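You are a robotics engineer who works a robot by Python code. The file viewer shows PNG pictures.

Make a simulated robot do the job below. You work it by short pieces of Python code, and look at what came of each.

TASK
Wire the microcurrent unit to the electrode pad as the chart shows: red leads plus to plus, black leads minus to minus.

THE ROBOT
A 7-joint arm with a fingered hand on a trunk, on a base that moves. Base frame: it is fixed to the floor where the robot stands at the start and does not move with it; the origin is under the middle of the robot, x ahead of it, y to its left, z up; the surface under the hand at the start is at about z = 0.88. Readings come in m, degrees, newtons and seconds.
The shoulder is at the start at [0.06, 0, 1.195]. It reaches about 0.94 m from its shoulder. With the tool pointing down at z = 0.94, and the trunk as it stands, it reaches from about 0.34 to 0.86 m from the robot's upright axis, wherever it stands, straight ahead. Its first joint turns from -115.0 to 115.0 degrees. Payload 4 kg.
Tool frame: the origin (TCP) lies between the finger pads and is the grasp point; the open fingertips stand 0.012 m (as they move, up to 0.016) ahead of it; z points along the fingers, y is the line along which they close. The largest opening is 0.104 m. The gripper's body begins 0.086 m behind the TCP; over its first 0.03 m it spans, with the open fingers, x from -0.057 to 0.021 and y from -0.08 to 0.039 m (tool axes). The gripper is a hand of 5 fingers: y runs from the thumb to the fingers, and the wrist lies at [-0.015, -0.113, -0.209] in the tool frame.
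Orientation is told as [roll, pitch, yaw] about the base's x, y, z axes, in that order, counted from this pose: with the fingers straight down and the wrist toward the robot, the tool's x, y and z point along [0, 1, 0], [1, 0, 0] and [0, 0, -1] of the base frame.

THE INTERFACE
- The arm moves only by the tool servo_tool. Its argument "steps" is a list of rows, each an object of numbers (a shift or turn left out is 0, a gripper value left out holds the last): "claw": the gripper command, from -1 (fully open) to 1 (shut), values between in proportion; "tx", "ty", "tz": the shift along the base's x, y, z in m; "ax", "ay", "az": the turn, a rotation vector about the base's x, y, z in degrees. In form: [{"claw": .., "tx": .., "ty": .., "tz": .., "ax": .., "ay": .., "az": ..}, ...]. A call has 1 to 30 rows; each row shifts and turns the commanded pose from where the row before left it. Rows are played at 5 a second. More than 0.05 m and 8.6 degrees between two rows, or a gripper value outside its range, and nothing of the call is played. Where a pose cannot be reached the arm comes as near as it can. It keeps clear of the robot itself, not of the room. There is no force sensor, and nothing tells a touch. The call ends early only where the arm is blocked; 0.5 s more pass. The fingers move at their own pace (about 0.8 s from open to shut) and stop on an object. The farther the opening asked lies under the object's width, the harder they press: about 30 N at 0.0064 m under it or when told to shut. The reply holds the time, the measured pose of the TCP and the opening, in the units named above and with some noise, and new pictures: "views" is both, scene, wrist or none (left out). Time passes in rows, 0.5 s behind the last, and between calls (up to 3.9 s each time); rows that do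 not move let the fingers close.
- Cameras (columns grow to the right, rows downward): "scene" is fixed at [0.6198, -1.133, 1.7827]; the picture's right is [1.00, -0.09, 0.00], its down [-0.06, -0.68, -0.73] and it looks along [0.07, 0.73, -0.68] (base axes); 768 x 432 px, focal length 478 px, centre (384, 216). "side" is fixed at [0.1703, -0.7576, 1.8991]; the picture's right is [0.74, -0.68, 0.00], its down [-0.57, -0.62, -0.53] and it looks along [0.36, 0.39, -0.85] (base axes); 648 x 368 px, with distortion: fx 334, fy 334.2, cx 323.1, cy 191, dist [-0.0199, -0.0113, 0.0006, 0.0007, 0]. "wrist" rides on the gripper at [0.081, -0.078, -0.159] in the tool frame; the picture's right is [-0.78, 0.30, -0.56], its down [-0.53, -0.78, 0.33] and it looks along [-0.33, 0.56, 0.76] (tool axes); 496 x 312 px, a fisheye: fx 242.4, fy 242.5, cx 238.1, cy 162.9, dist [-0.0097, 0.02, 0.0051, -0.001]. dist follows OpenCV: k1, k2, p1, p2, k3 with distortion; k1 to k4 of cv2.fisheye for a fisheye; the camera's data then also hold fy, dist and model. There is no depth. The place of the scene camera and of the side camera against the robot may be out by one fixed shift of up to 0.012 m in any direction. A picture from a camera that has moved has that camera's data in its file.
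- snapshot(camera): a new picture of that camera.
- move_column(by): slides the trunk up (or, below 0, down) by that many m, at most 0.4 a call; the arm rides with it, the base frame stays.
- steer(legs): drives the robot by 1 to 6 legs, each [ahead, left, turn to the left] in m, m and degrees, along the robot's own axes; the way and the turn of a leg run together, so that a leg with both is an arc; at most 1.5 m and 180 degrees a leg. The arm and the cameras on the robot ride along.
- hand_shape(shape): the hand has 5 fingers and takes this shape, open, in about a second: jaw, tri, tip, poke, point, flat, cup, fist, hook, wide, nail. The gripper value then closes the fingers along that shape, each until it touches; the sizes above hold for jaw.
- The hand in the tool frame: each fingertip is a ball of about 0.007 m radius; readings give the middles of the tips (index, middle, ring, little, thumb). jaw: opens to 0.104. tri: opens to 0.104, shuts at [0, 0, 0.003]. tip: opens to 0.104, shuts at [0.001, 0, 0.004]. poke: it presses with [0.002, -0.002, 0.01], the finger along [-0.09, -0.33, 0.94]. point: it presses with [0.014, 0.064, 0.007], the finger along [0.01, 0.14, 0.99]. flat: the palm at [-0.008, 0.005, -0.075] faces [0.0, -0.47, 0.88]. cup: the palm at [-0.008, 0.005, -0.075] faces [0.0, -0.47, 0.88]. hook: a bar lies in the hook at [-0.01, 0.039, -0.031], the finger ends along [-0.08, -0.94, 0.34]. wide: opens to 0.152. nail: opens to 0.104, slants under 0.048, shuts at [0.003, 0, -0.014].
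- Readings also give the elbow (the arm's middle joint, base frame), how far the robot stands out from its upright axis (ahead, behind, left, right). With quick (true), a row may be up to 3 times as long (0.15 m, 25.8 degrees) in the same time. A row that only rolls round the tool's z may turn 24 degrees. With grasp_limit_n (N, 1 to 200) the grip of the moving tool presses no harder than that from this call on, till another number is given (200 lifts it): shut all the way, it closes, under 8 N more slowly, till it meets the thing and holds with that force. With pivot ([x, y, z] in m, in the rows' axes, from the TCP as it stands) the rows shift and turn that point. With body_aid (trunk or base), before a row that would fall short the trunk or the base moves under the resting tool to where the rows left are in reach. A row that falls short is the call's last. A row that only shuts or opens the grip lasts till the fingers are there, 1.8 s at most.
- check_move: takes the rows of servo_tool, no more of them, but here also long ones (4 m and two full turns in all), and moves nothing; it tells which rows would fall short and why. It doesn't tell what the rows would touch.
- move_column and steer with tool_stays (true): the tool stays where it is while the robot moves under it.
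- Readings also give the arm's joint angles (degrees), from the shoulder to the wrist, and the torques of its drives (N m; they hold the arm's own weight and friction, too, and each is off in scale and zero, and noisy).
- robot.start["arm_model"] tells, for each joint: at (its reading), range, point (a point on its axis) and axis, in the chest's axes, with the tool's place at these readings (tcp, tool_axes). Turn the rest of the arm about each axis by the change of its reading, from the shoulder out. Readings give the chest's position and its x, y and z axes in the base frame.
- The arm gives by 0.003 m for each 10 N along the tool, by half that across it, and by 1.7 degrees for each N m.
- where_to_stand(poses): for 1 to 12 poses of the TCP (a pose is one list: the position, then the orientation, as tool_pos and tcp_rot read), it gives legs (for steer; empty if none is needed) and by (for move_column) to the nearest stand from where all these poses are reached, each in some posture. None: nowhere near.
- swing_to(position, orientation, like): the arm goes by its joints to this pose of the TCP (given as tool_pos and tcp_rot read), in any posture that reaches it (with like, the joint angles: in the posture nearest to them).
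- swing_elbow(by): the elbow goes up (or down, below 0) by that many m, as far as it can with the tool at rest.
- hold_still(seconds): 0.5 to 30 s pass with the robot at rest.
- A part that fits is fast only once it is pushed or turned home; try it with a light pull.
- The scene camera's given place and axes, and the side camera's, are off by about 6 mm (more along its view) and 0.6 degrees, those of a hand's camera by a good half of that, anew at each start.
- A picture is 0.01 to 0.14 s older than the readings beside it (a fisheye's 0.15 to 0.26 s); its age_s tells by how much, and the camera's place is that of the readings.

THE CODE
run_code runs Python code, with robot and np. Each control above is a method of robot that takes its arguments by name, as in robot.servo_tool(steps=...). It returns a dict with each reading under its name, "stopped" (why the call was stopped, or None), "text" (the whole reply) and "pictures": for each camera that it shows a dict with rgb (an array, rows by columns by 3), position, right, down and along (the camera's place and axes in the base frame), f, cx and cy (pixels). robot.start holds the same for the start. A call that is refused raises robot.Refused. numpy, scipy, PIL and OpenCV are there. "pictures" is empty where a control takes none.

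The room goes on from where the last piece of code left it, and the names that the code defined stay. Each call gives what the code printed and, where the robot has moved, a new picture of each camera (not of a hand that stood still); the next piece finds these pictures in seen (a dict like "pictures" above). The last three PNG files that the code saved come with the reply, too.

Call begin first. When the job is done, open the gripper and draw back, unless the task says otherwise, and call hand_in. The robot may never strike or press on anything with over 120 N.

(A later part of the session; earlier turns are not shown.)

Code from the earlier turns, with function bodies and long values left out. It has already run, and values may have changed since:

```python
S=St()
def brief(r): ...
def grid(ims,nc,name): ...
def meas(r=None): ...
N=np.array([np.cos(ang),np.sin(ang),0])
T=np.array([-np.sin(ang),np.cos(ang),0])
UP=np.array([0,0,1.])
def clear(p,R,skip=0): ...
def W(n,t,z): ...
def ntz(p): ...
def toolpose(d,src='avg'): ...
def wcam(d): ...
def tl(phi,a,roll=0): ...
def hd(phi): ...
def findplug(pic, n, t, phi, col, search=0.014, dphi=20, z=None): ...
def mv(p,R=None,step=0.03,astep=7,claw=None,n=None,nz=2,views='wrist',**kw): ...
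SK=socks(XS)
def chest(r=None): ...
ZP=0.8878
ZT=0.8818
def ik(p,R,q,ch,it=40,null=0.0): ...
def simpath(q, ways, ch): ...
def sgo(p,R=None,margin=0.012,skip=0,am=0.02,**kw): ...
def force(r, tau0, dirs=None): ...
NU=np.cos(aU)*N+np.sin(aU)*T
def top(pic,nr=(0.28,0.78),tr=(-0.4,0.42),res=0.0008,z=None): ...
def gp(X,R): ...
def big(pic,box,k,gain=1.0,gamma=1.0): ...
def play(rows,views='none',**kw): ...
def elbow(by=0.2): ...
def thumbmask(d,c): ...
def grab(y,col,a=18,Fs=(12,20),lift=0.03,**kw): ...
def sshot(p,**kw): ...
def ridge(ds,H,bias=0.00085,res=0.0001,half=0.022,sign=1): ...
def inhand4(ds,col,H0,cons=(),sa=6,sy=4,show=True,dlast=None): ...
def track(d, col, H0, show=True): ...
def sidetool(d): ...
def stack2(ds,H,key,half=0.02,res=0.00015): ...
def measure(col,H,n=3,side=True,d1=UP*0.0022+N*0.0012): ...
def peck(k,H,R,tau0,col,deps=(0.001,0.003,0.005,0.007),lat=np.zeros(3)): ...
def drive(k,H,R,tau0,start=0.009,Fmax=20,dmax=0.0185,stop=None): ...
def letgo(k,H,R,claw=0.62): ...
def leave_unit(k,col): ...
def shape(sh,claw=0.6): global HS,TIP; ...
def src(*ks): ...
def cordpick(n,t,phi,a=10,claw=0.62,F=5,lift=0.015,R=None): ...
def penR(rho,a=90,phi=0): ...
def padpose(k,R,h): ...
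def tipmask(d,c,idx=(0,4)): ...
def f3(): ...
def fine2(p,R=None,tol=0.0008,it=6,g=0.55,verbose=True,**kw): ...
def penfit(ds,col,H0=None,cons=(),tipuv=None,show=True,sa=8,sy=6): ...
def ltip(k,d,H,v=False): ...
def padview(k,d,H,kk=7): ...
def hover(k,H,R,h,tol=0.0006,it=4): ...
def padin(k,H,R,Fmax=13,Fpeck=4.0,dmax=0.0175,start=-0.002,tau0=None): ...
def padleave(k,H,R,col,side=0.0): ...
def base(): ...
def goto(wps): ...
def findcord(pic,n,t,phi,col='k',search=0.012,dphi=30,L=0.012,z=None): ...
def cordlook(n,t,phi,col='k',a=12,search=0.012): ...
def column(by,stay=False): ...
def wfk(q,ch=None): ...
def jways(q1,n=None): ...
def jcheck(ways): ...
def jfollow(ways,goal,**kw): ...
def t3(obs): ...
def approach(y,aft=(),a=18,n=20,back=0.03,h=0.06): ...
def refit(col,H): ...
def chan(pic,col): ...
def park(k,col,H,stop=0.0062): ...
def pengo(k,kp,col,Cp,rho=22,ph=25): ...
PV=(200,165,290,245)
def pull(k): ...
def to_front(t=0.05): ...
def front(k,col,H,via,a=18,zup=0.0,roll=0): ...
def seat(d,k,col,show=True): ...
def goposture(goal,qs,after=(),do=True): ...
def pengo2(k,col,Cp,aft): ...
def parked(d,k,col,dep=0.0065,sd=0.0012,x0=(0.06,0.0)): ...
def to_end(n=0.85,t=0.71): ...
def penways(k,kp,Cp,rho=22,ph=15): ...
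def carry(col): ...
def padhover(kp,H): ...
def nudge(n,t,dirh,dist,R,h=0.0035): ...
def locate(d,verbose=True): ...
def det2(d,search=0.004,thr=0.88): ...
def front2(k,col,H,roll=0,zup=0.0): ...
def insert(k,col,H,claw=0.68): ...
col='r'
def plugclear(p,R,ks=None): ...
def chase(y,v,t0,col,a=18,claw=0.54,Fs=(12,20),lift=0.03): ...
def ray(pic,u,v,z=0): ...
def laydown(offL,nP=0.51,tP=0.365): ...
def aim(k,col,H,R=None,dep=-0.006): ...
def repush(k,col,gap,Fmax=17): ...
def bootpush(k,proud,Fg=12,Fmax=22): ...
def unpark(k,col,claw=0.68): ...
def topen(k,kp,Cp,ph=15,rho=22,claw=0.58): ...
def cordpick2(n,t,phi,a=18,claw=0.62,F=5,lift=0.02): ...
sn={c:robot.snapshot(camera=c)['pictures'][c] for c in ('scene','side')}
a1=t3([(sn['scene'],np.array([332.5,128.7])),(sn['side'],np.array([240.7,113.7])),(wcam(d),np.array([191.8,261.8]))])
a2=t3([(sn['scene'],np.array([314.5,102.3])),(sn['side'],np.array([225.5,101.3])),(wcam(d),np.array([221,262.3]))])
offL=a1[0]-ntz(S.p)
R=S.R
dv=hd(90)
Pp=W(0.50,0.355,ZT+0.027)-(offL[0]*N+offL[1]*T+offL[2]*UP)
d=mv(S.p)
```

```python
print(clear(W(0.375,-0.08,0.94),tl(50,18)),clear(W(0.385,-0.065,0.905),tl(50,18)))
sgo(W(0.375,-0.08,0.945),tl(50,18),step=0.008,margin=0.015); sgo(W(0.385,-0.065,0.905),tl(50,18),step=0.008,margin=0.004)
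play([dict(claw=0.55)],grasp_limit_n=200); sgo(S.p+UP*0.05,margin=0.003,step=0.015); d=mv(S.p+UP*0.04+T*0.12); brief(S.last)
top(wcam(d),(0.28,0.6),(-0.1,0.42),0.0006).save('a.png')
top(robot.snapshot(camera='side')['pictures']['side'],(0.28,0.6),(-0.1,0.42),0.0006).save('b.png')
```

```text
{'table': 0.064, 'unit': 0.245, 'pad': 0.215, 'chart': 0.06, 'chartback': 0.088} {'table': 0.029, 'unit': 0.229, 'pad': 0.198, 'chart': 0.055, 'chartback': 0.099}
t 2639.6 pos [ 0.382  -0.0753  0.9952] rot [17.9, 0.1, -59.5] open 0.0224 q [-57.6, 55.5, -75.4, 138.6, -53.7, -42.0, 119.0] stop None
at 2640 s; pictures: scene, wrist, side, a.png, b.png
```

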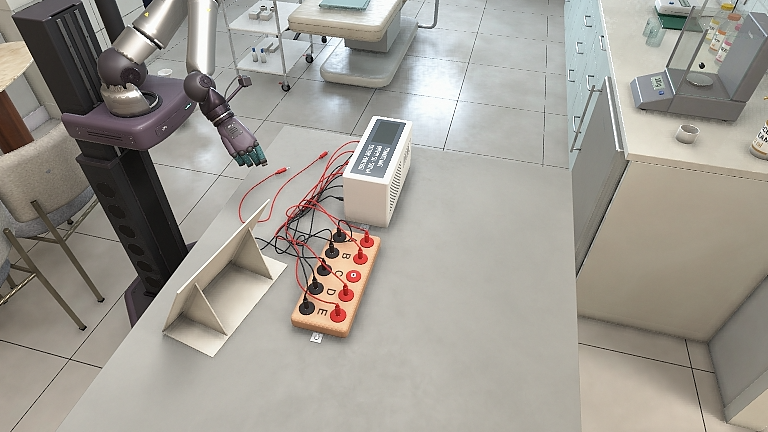

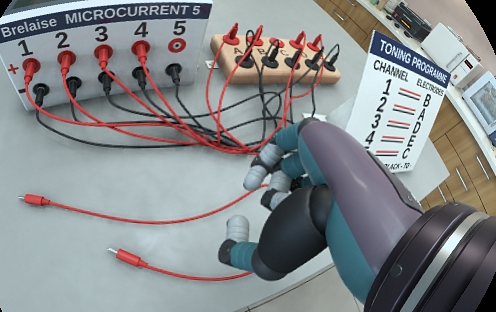

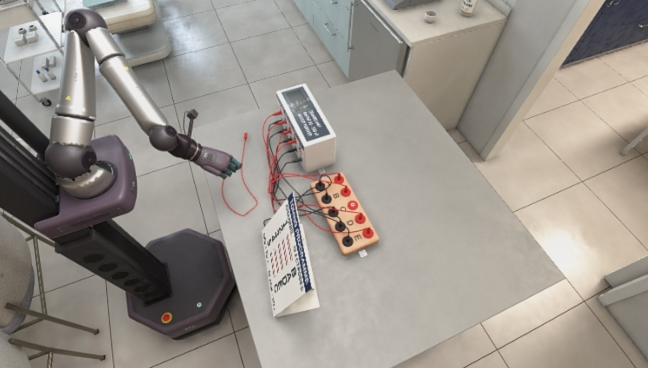

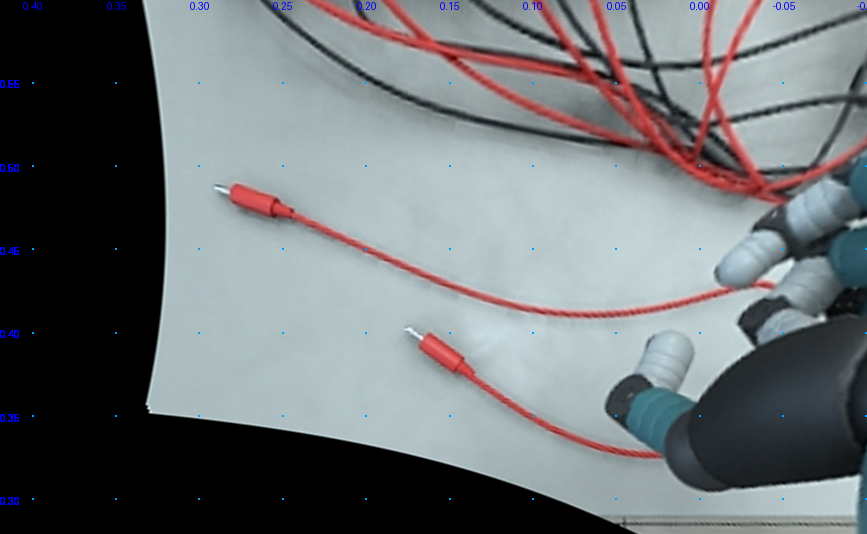

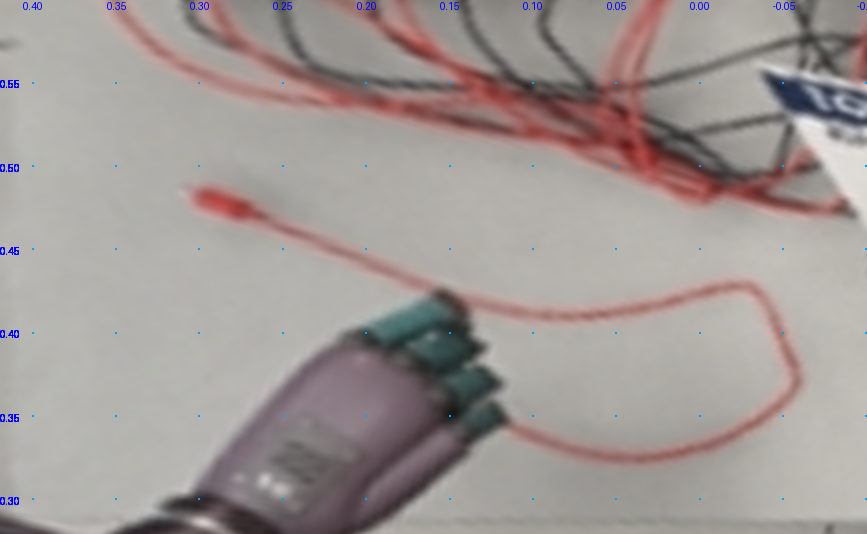

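```python
y=np.array([0.375,0.165,54.]); R=tl(54,18)
sgo(*gp(W(y[0],y[1],ZP+0.06)-hd(54)*0.04,R),margin=0.003,claw=0.56,grasp_limit_n=200); d=mv(S.p,nz=1)
y1,sc,nn,e=findplug(wcam(d),*y,'r',search=0.035,dphi=15); t1=S.last['time']; print(t1,y1,sc)
d=mv(S.p,nz=2); y2,sc,nn,e=findplug(wcam(d),*y1,'r',search=0.012,dphi=5); t2=S.last['time']; v=(y2-y1)[:2]/(t2-t1); print(t2,y2,sc,v*1e3); brief(S.last)
if sc>0.7:
    S.fresh=False; d,H=chase(y2,v,t2-0.2,col); brief(S.last)
```

```text
2646.2 [ 0.3595  0.1797 49.7157] 0.97
2647.1 [ 0.3561  0.1822 49.956 ] 0.97 [-3.6865  2.6958]
t 2647.1 pos [0.3783 0.0111 0.9349] rot [18.2, 0.1, -55.3] open 0.0224 q [-71.2, 66.8, -63.0, 142.7, -31.6, -42.3, 118.5] stop None
[ 0.353   0.1851 50.2651] 0.97 v [-2.9  2.7]
[ 0.3486  0.1886 50.3824] 0.94 v [-2.7  2.3]
[ 0.3467  0.19   49.4259] 0.94 v [-2.4  1.9]
down 4.0/-0.4 1.4/0.6 1.3/-0.4 0.6/1.4
open 0.0069 idx [0.0039, 0.0082, -0.0135] thb [0.0027, -0.0151, -0.015]
open 0.0049 idx [0.004, 0.008, -0.0133] thb [0.0027, -0.0131, -0.0151]
inhand s 0.6 y 0.1 e 2.3 a 18.2 yaw -2.6 n 27 rms 0.17 tip [28.7 -3.9 -3.5] open 0.0049
t 2658.6 pos [0.3884 0.0679 0.9054] rot [18.0, 0.3, -59.7] open 0.0049 q [-82.7, 66.6, -54.9, 139.0, -22.5, -26.1, 126.4] stop None
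at 2659 s; pictures: scene, wrist, side, a.png
```

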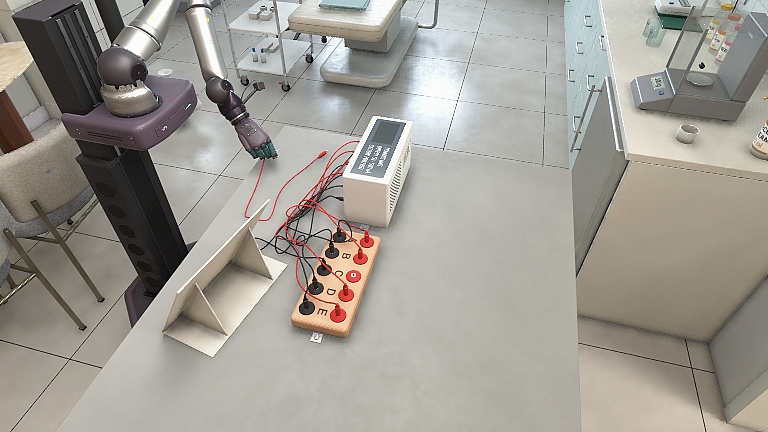

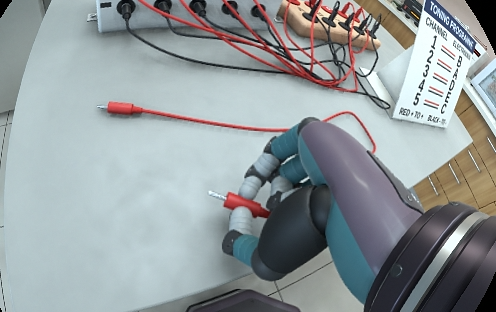

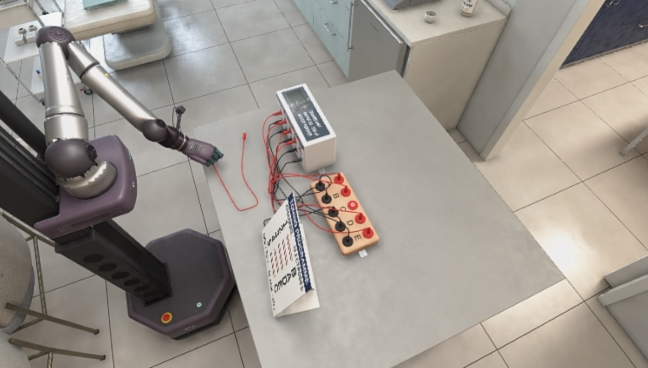

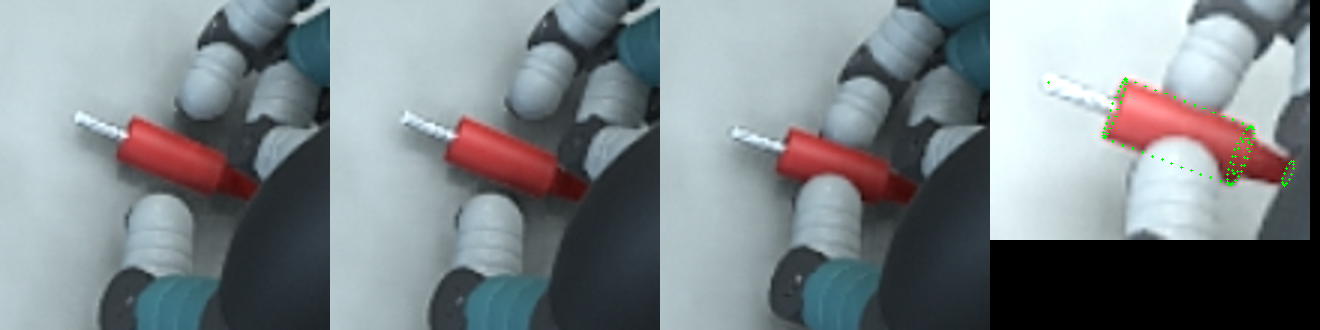

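```python
sgo(*gp(W(0.385,0.16,0.985),tl(40,18)),margin=0.003,step=0.02); goto([(-0.005,0.07,0)]); elbow(0.1); print(ntz(S.p),f3())
k='5+'; H=front2(k,col,H,roll=0)
```

```text
steer None [-0.004  0.072 -0.2  ]
elbow [0.2365, 0.1247, 1.4926] [-44.3, 29.8, -24.7, 134.9, 66.9, -20.9, 11.3] None
[0.4423 0.1328 0.9727] open 4.5 idx [  4.    8.  -13.3] mid [ -8.3  -2.8 -57.9] thb [  1.1 -13.9 -14.5]
  44 [-23.  51. -18.  91. 137. -40. -38.] margin 21 clear 0.094 err 0.0001 elbow 0.22 L 1.1
  43 [-24.  51. -19.  91. 138. -40. -39.] margin 21 clear 0.094 err 0.0001 elbow 0.22 L 1.2
  43 [-24.  51. -19.  91. 138. -40. -39.] margin 22 clear 0.094 err 0.0001 elbow 0.22 L 1.3
t 2667.8 pos [ 0.5185 -0.132   1.0056] rot [18.1, -0.1, -101.4] open 0.0045 q [-28.9, 33.7, -21.0, 112.9, 125.6, -33.8, -33.5] stop None
  track dC [-0.5 -0.3 -0.1] da 0.1 dyaw -1.6 n 26 rms 0.75 dtip [-0.6 -1.1 -0.1]
inhand s 1.0 y -2.1 e -3.8 a 18.5 yaw -7.9 n 26 rms 0.55 tip [30.6 -9.2 -9.1] open 0.0045
  track dC [ 0.  -0.1  0. ] da -0.1 dyaw 0.0 n 25 rms 0.52 dtip [ 0.  -0.1  0. ]
  ridge [(np.float64(-6.8), 101), (np.float64(-6.8), 126)]
fused C [  2.5  -2.8 -12. ] e 2.7 a 19.2 yaw -6.9 sc 1.038 n 25 rms 0.53 tip [27.6 -6.  -3.3] [-0.1  0.6  0.2 -1.7  2.4  0.2 -0. ]
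  ridge [(np.float64(-1.0), 111), (np.float64(-0.5), 138)]
fused C [  2.4  -2.8 -11.7] e 3.0 a 19.9 yaw -5.7 sc 1.041 n 24 rms 0.51 tip [27.5 -5.5 -2.6] [-0.1  0.8  0.1 -1.4  2.5  0.8 -0.5]
open 4.6 idx [  3.9   7.9 -13.6] mid [ -8.3  -2.8 -57.9] thb [  2.2 -13.3 -15.8]
t 2671.7 pos [ 0.5285 -0.1398  0.9568] rot [18.5, -0.1, -112.1] open 0.0046 q [-28.2, 44.0, -19.9, 105.9, 132.1, -37.4, -26.8] stop None
at 2672 s; pictures: scene, wrist, side, b.png
```

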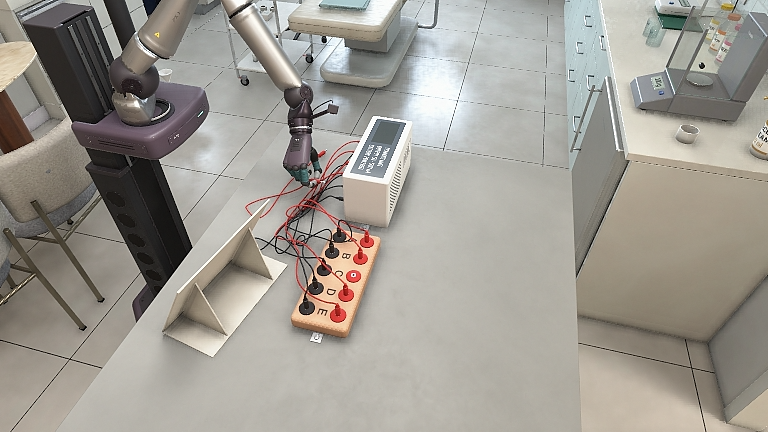

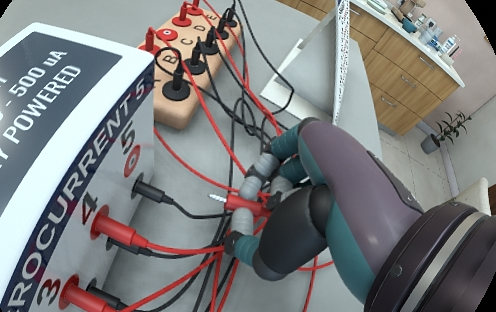

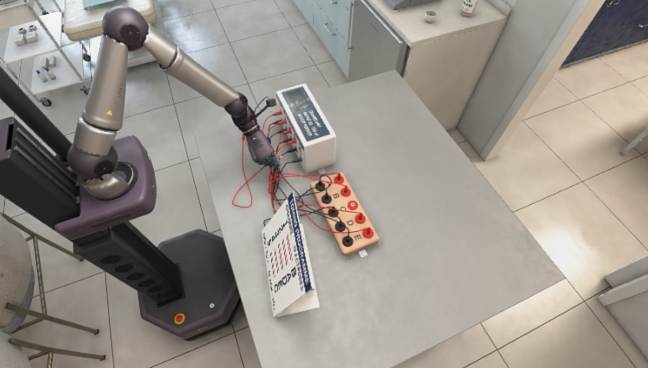

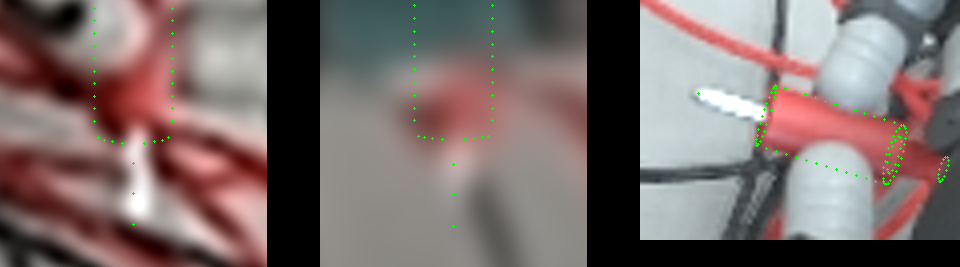

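```python
if park(k,col,H): Cp,dp=unpark(k,col); print(ntz(Cp),dp); brief(S.last)
```

```text
clear {'table': 0.086, 'unit': 0.007, 'pad': 0.078, 'chart': 0.19, 'chartback': 0.219}
  track dC [0.5 0.2 0.2] da 0.0 dyaw 2.8 n 27 rms 0.57 dtip [0.6 1.6 0.2]
aim [-3.6 -0.5  0.6]
[ 0.5 -1.1 -0.7]/0.6 [ 1.8 -0.6  0.6]/1.4 [4.5 0.5 0.5]/1.8 [6.4 0.6 0.6]/2.7 open 4.0 idx [  4.2   6.9 -13.7] mid [ -8.3  -2.8 -57.9] thb [  2.3 -13.6 -14.9]
seat 5+ [-9.  -1.1  0. ] 36 0.36
depth 5.1 lean 2.7 -0.3 deg [-0.1 -0.4] 36 0.22
[0.6122 0.0459 0.9679] [ 0.9263 -0.3768  0.0058]
t 2684.7 pos [ 0.5435 -0.1443  1.0015] rot [32.9, 0.0, -104.1] open 0.0171 q [-41.4, 41.3, -36.1, 115.5, 109.0, -21.1, -1.0] stop None
at 2685 s; pictures: scene, wrist, side, b.png, a.png
```

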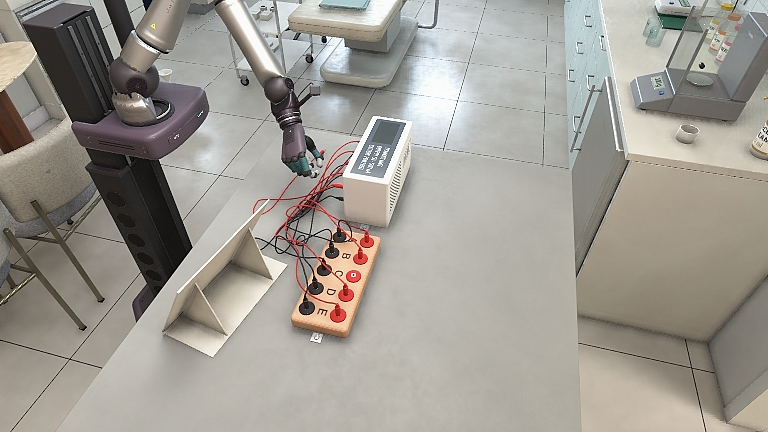

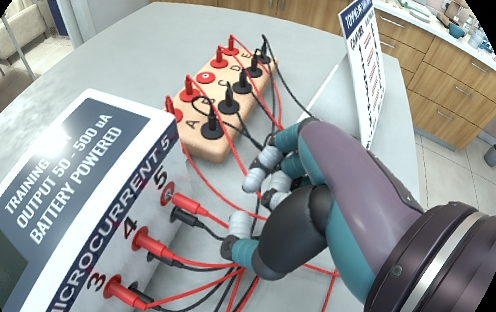

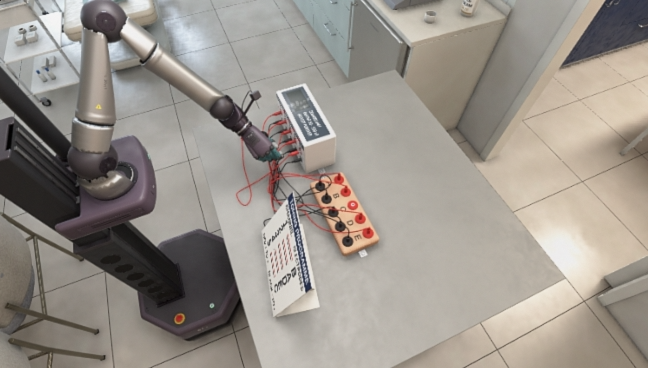

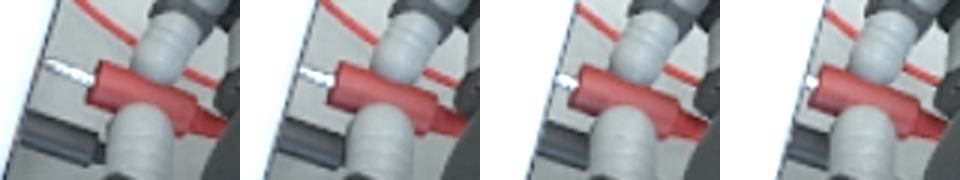

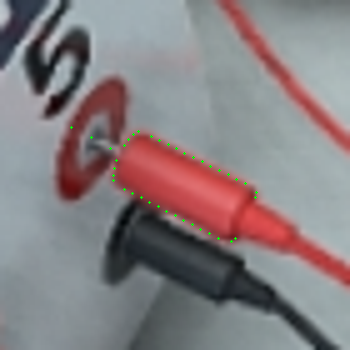

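```python
kp='C+'
for ph in (30,40,50,60,70):
    Rp=tl(ph,0); aft=penways(k,kp,Cp,25,ph); q,e=ik(*aft[0],np.array([-28.5,54.8,-13.3,116.2,56.8,-60.7,108.5]),chest(),it=60); qe,mg,cl,we=simpath(q,aft,chest())
    print(ph,plugclear(*gp(SK[kp]+UP*0.0115,Rp)),qe.round(),round(mg),cl)
```

```text
30 {'D+': 0.005, 'B+': 0.008, 'D-': 0.03} [  2.  73. -35.  54.   9.  32.  47.] 29 0.071
40 {'D+': -0.0, 'B+': 0.015, 'B-': 0.028} [ 10.  68. -18.  57. -10.  26.  46.] 29 0.071
50 {'D+': -0.001, 'B+': 0.022, 'C-': 0.025} [ 21.  66.   1.  59. -33.  23.  46.] 28 0.053
60 {'D+': -0.003, 'C-': 0.019, 'B-': 0.027} [ 35.  68.  26.  60. -59.  26.  45.] 28 0.036
70 {'D+': -0.003, 'C-': 0.013, 'B-': 0.03} [   9.   70.  -31.   59. -118.  -27.  138.] 27 0.036
at 2685 s; pictures: none, as the robot has not moved
```

```python
aft=topen(k,kp,Cp,ph=29,rho=25); print(pengo2(k,col,Cp,aft), S.Ct, S.fit)
```

```text
49 [-31.  56. -23. 118.  51. -56. 117.] margin 30 clear 0.126 err 0.0001 elbow 0.19 L 1.3
  49 [-26.  55. -17. 118.  50. -59. 113.] margin 29 clear 0.126 err 0.0002 elbow 0.20 L 1.3
  49 [-33.  57. -24. 118.  51. -55. 118.] margin 33 clear 0.126 err 0.0001 elbow 0.19 L 1.4
t 2687.2 pos [ 0.5686 -0.1748  1.0178] rot [90.0, 25.2, -109.2] open 0.0222 q [-31.9, 56.8, -23.2, 118.5, 51.0, -55.8, 117.7] stop None
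elbow [0.3599, 0.0408, 1.3955] [-17.6, 53.6, -7.6, 118.4, 48.3, -65.1, 108.5] None
sim [ -3.  76. -47.  54.  25.  34.  40.] mg 30 cl 0.071 err 0.0001 hand 0.024
  err [1.2 2.5 2.2] [1.1 0.6 0.7]
  err [-1.3 -1.1 -0.6] [-1.  -1.5 -1.5] [ 1.6 -1.4  0.4]
parked depth 4.7 lean 12.8 -8.5 [-0.5 -0.1] 26 0.59 tool C [  0.6  -2.8 -11.2] d [0.224 0.139 0.965]
False [ 0.0006 -0.0028 -0.0112] (26, 0.5879647213665139)
at 2695 s; pictures: scene, wrist, side, a.png
```

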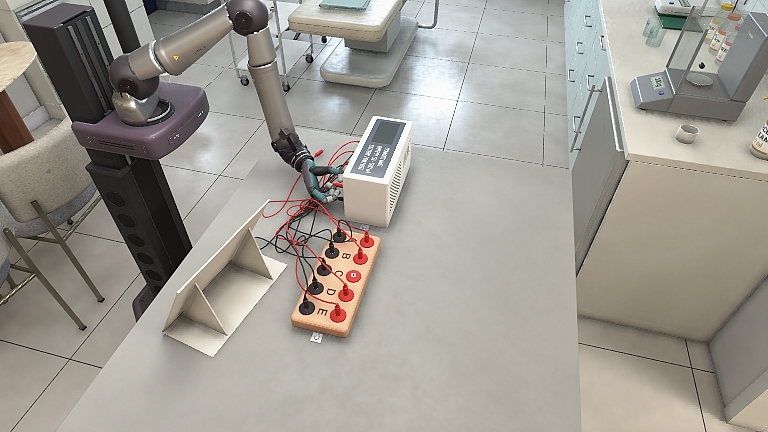

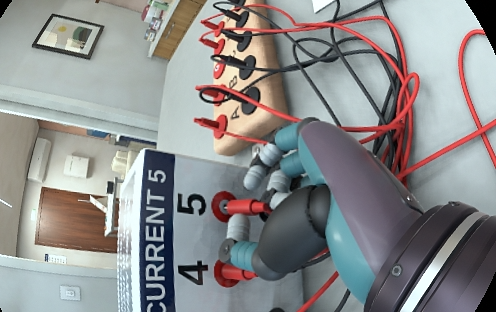

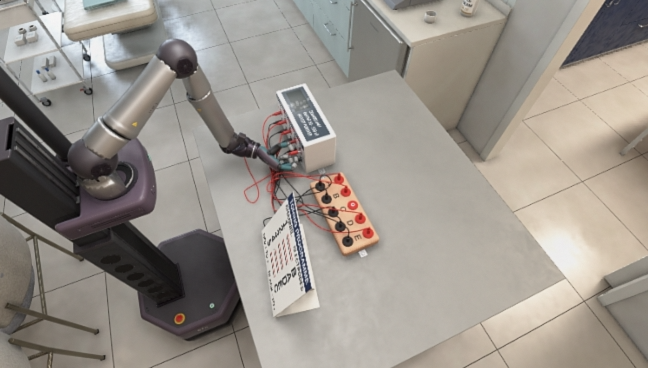

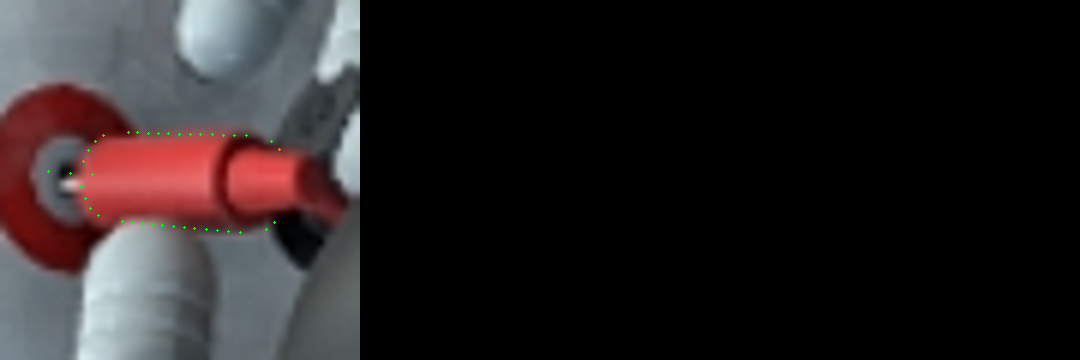

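```python
R=aft[0][1]; G=toolpose(S.d)[0]+R@np.array([-0.0022,-0.0004,0.0012]); d=fine2(G,R,it=4,step=0.004,tol=0.0006); Ct,dt=parked(d,k,col,0.0048,sd=0.0007); 
grid(S.ims+[big(d['wrist'],PV,4,1.15,0.8)],2,'b.png'); print(Ct,S.fit)
```

```text
err [ 2.5 -1.2  0.1] [ 1.2 -0.4 -0. ] [ 0.5 -0.1  0.2]
parked depth 5.1 lean 12.3 -10.4 [0.3 0.1] 26 0.59 tool C [  2.4  -2.6 -11.5] d [0.25  0.115 0.962]
[ 0.0024 -0.0026 -0.0115] (26, 0.5912624648895193)
at 2698 s; pictures: scene, wrist, side, b.png
```

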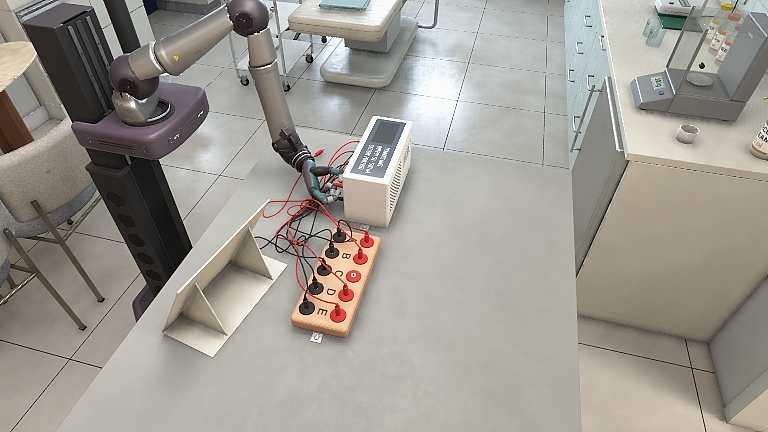

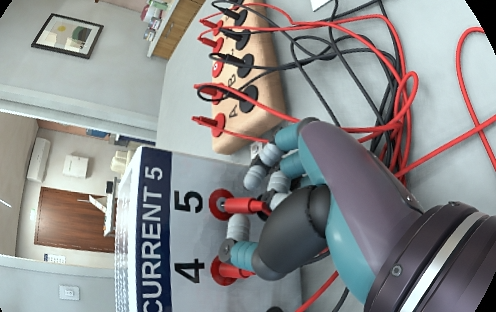

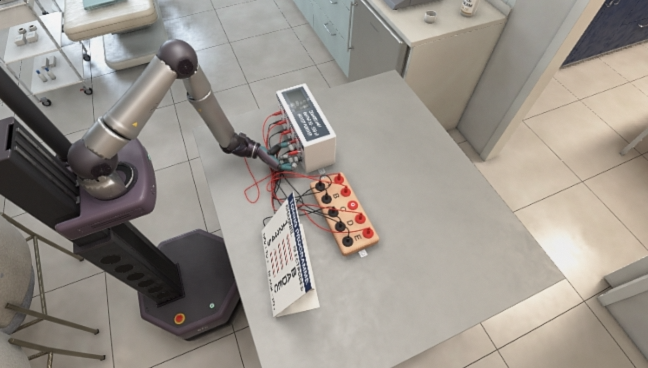

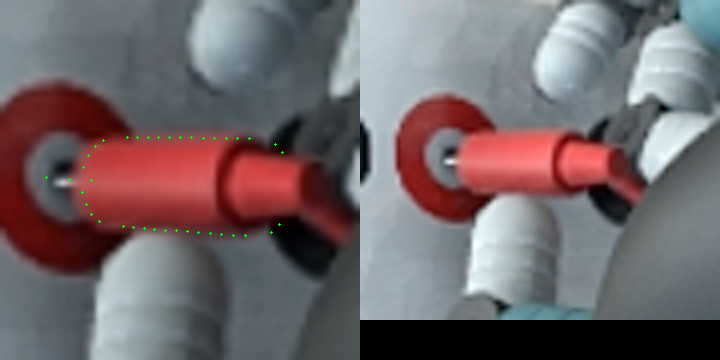

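```python
play([dict(claw=1)],grasp_limit_n=5); d=mv(S.p,nz=0); print(f3()); i0=big(d['wrist'],PV,4,1.15,0.8)
if S.last['opening']>0.004:
    d=mv(S.p+R@np.array([0.0045,0.001,0.0008]),step=0.0015,nz=1); print(f3()); grid([i0,big(d['wrist'],PV,4,1.15,0.8)],2,'b.png'); pull(k)
else: i0.save('b.png')
```

```text
open 5.4 idx [  3.2   8.9 -12.1] mid [ -8.3  -2.1 -53.6] thb [  2.8 -13.3 -15.2]
open 4.9 idx [  4.    9.1 -12.1] mid [ -8.4  -1.8 -55.9] thb [  2.8 -13.3 -15.2]
open 5.0 idx [  4.    9.1 -12.1] mid [ -8.4  -1.8 -55.9] thb [  3.9 -13.4 -15.3]
open 4.0 idx [  2.9   8.6 -10.9] mid [ -9.8  -1.5 -58.3] thb [  2.8 -12.7 -15.3] [ 3.3 -1.8 -1.1]
open 3.2 idx [  2.9   8.6 -10.9] mid [ -9.1  -2.5 -59.1] thb [  2.8 -12.7 -15.3] [ 8.1 -1.3  0.4] [-11.5  -1.4   2.2]
at 2705 s; pictures: scene, wrist, side, b.png, a.png
```

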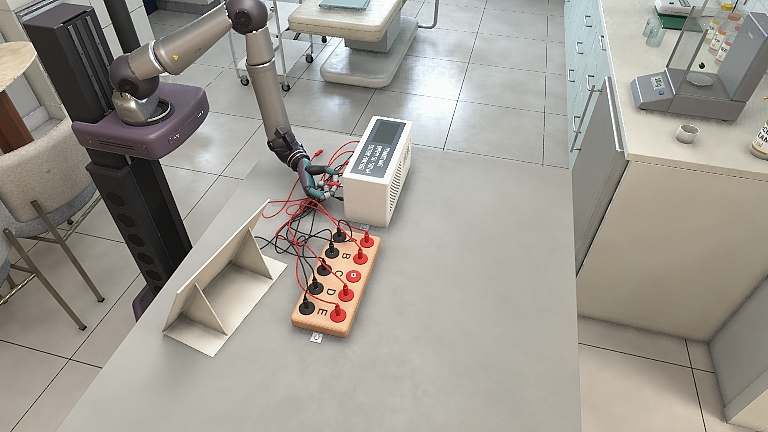

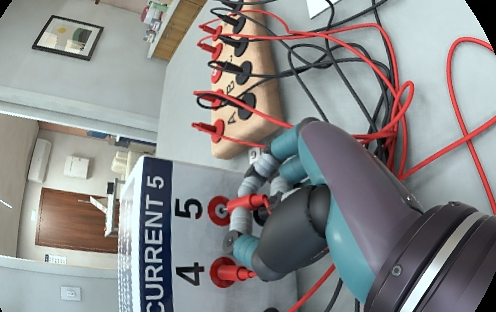

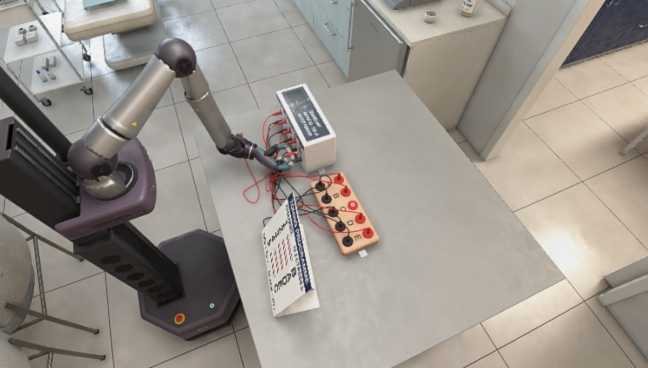

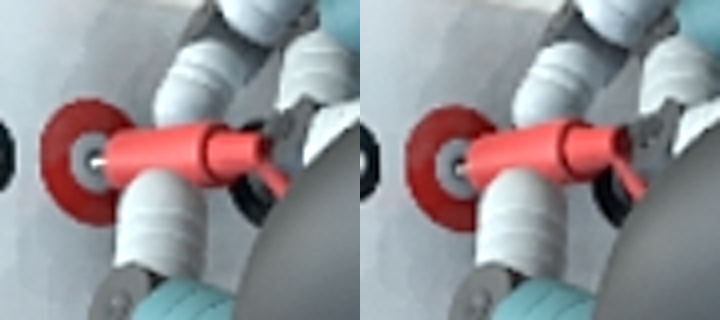

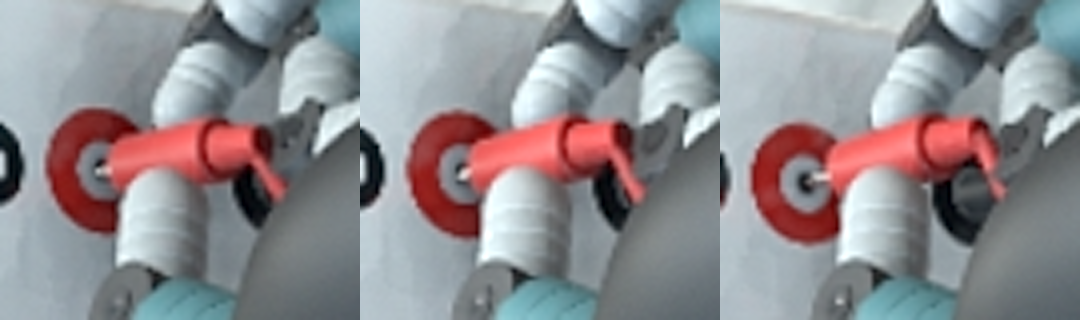

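```python
grid([big(seen['scene'],(285,140,365,225),8,1.1,0.8),big(seen['side'],(245,125,325,195),8,1.1,0.8)],2,'a.png')
big(seen['wrist'],(200,100,420,312),4,1.15,0.8).save('b.png'); print(np.array(S.last['fingertips'])*1e3)
p,Rm=toolpose(S.d); print([ (ntz(p+Rm@np.array(f))-ntz(SK['5-'])).round(3) for f in S.last['fingertips']])
```

```text
[[  2.9   8.6 -10.9]
 [ -9.1  -2.5 -59.1]
 [-25.1  -4.3 -64.2]
 [-37.8  -6.5 -70.3]
 [  2.8 -12.7 -15.3]]
[array([-0.033, -0.009,  0.042]), array([-0.081,  0.006,  0.035]), array([-0.086,  0.015,  0.022]), array([-0.092,  0.022,  0.011]), array([-0.037,  0.011,  0.051])]
at 2705 s; pictures: a.png, b.png
```

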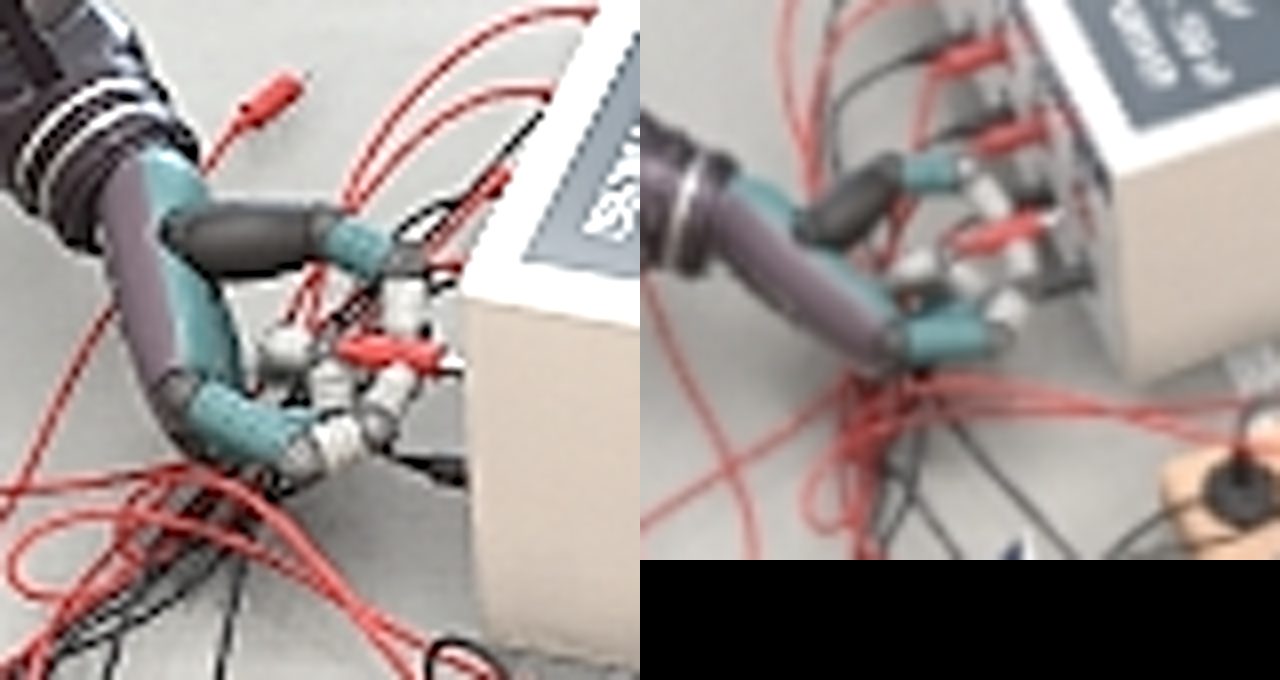

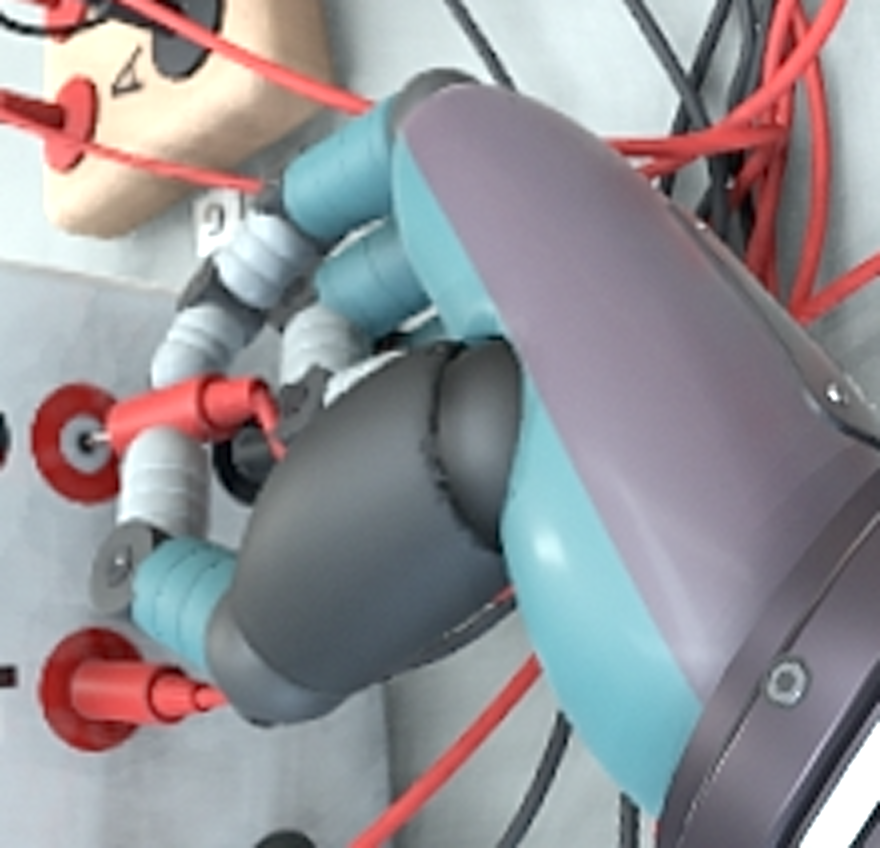

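```python
tauA=np.array(S.last['joint torques']); pA=toolpose(S.d)[0]; ims=[]
for i in range(2):
    d=mv(S.p+NU*0.003,nz=1); print(ntz(force(S.last,tauA)).round(1),(ntz(toolpose(d)[0]-pA)*1e3).round(1),f3()); ims.append(big(d['wrist'],(200,185,290,290),4,1.15,0.8))
sn={c:robot.snapshot(camera=c)['pictures'][c] for c in ('scene','side')}
grid(ims,2,'b.png'); grid([big(sn['scene'],(295,150,355,215),10,1.1,0.8),big(sn['side'],(255,125,315,190),10,1.1,0.8)],2,'a.png')
```

```text
[-2.3  0.9  0.9] [0.7 0.1 0.1] open 3.2 idx [  2.9   8.6 -10.9] mid [ -9.1  -2.5 -59.1] thb [  2.8 -12.7 -15.3]
[-2.7  1.2  0.9] [3.7 0.2 0.4] open 3.2 idx [  2.9   8.6 -10.9] mid [ -9.1  -2.5 -59.1] thb [  2.8 -12.7 -15.3]
at 2706 s; pictures: scene, wrist, side, b.png, a.png
```

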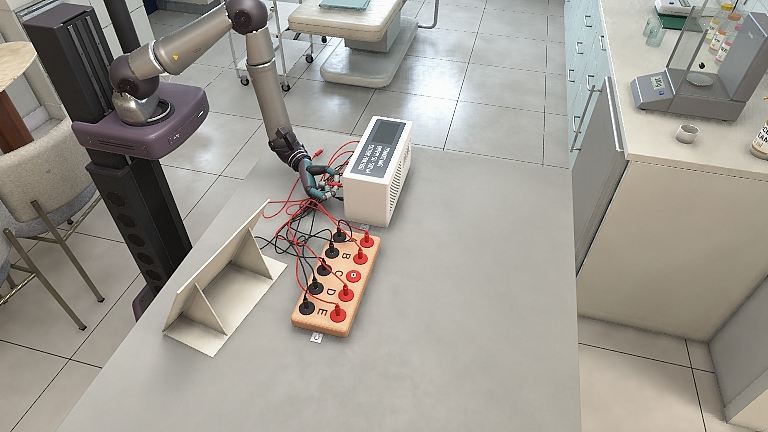

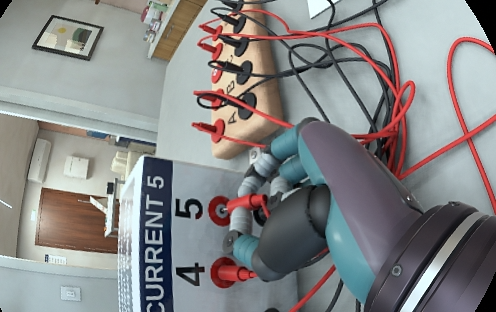

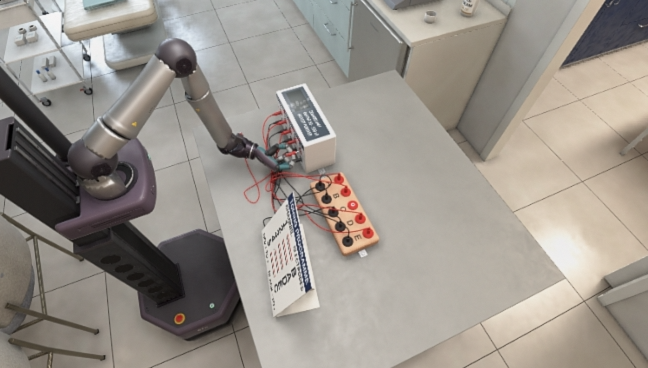

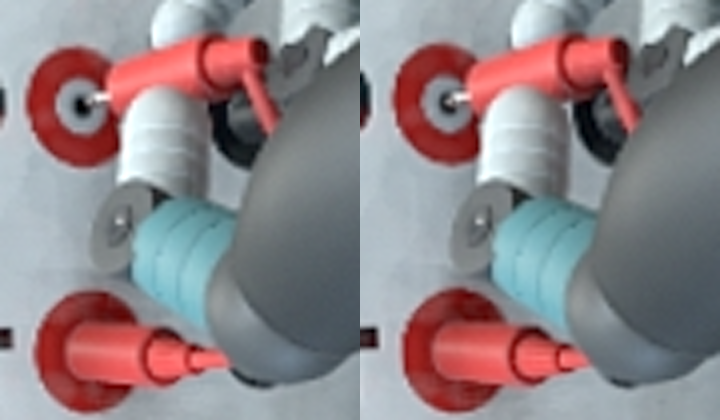

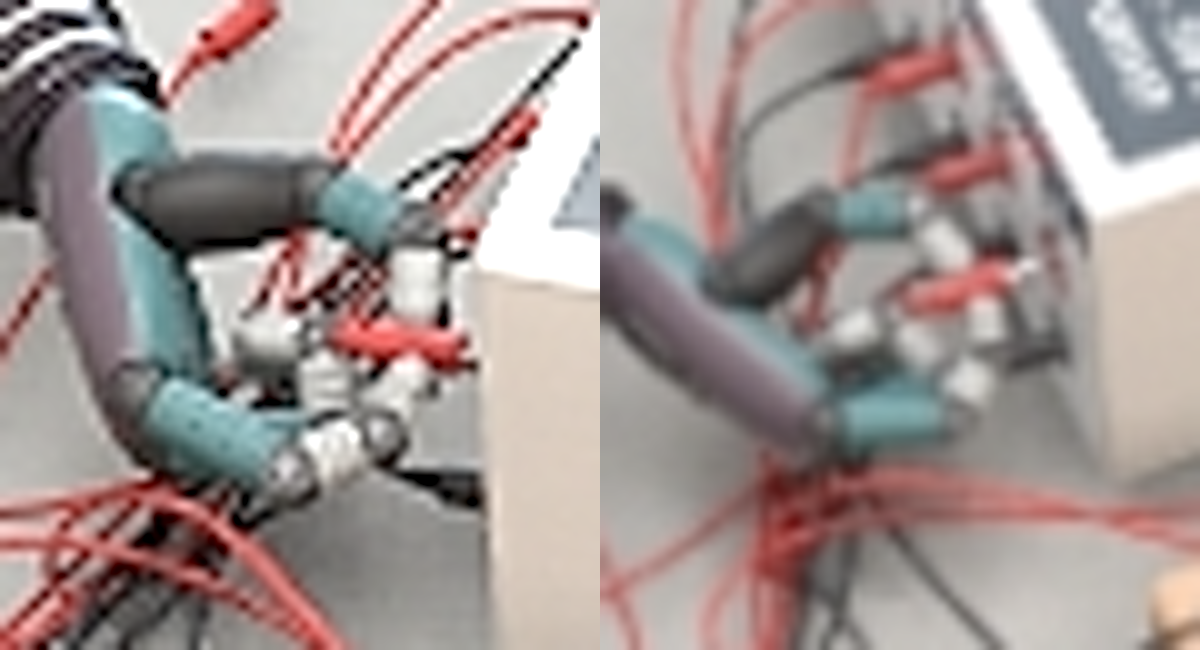

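```python
pm,Rm_=meas(S.last); print('meas-cmd',(ntz(pm-S.p)*1e3).round(1),'off',(ntz(S.off)*1e3).round(1))
tauB=np.array(S.last['joint torques']); pB=toolpose(S.d)[0]; ims=[]
for i in range(5):
    d=mv(S.p-NU*0.003,nz=1); pm,_=meas(S.last); F=ntz(force(S.last,tauB)); print(F.round(1),(ntz(toolpose(d)[0]-pB)*1e3).round(1),'m-c',(ntz(pm-S.p)*1e3).round(1),f3()); ims.append(big(d['wrist'],(200,185,290,290),3,1.15,0.8))
    if F[0]>6: break
grid(ims,5,'b.png')
```

```text
meas-cmd [-0.4  0.  -0.1] off [ 1.5 -1.   0.1]
[ 0.  -0.5  0.3] [-2.2 -0.4 -1. ] m-c [-0.7 -0.6 -2.2] open 3.2 idx [  2.9   8.6 -10.9] mid [ -9.1  -2.5 -59.1] thb [  2.8 -12.7 -15.3]
[ 3.4 -1.6 -1.1] [-4.9 -0.1 -1.4] m-c [ 0.2  0.3 -1.5] open 3.2 idx [  2.9   8.6 -10.9] mid [ -9.1  -2.5 -59.1] thb [  2.8 -12.7 -15.3]
[ 2.6 -1.6 -1.2] [-8.7  0.  -1.1] m-c [-0.9  0.9 -1.7] open 3.2 idx [  2.9   8.6 -10.9] mid [ -9.1  -2.5 -59.1] thb [  2.8 -12.7 -15.3]
[ 2.8 -1.4 -1.1] [-11.   -0.6  -0.7] m-c [ 0.8  0.4 -1.1] open 3.2 idx [  2.9   8.6 -10.9] mid [ -9.1  -2.5 -59.1] thb [  2.8 -12.7 -15.3]
[ 3.  -1.7 -1. ] [-13.8  -0.3  -0.8] m-c [-0.  -0.3 -1.2] open 3.2 idx [  2.9   8.6 -10.9] mid [ -9.1  -2.5 -59.1] thb [  2.8 -12.7 -15.3]
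at 2709 s; pictures: scene, wrist, side, b.png
```

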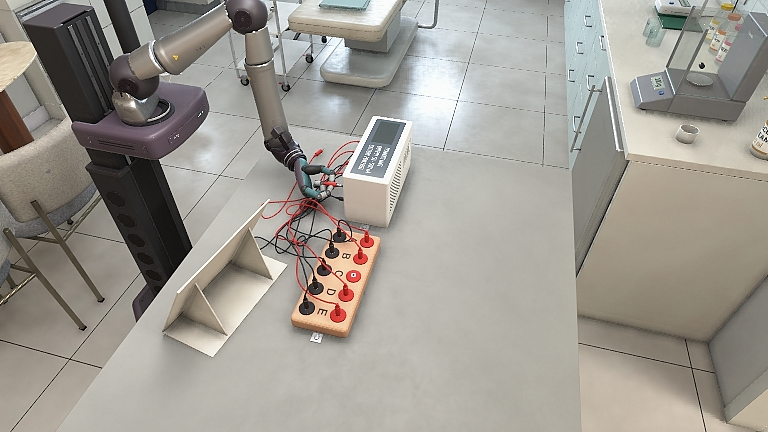

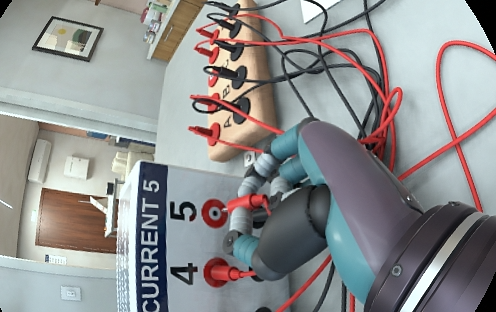

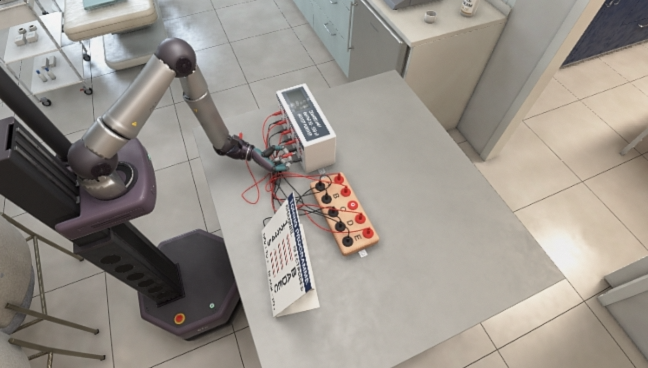

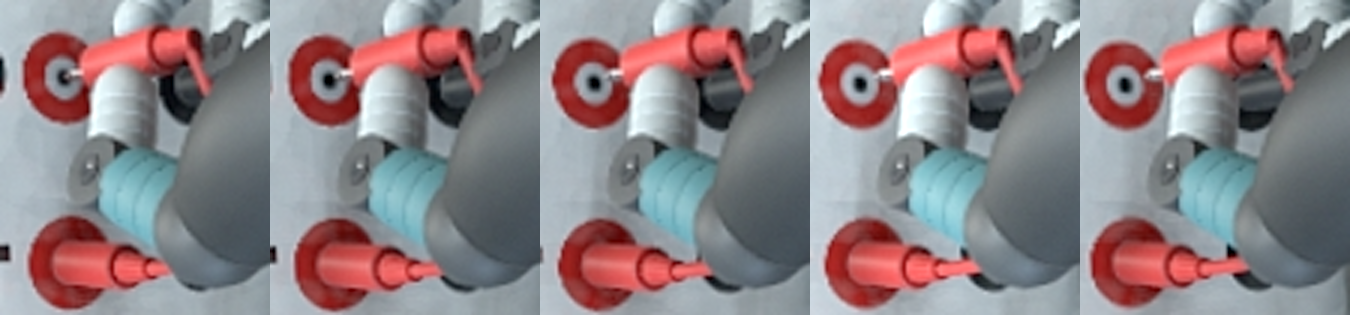

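```python
d=mv(S.p-NU*0.016,step=0.006,nz=1); print(ntz(force(S.last,tauB)).round(1),f3())
d=sgo(*S.aft[2],margin=0.008,step=0.015,astep=5,nz=1,views='wrist'); pm,_=meas(S.last); print((ntz(pm-S.p)*1e3).round(1),f3())
sn={c:robot.snapshot(camera=c)['pictures'][c] for c in ('scene','side')}
grid([big(sn['scene'],(260,130,380,260),5,1.1,0.8),big(sn['side'],(225,100,345,230),5,1.1,0.8)],2,'a.png')
```

```text
[ 5.  -2.2 -1.6] open 3.2 idx [  2.9   8.6 -10.9] mid [ -8.9  -2.4 -58.8] thb [  2.8 -12.7 -15.3]
[-1.9 -0.8 -0.8] open 3.2 idx [  2.9   8.6 -10.9] mid [ -8.9  -2.4 -58.8] thb [  2.8 -12.7 -15.3]
at 2713 s; pictures: scene, wrist, side, a.png
```

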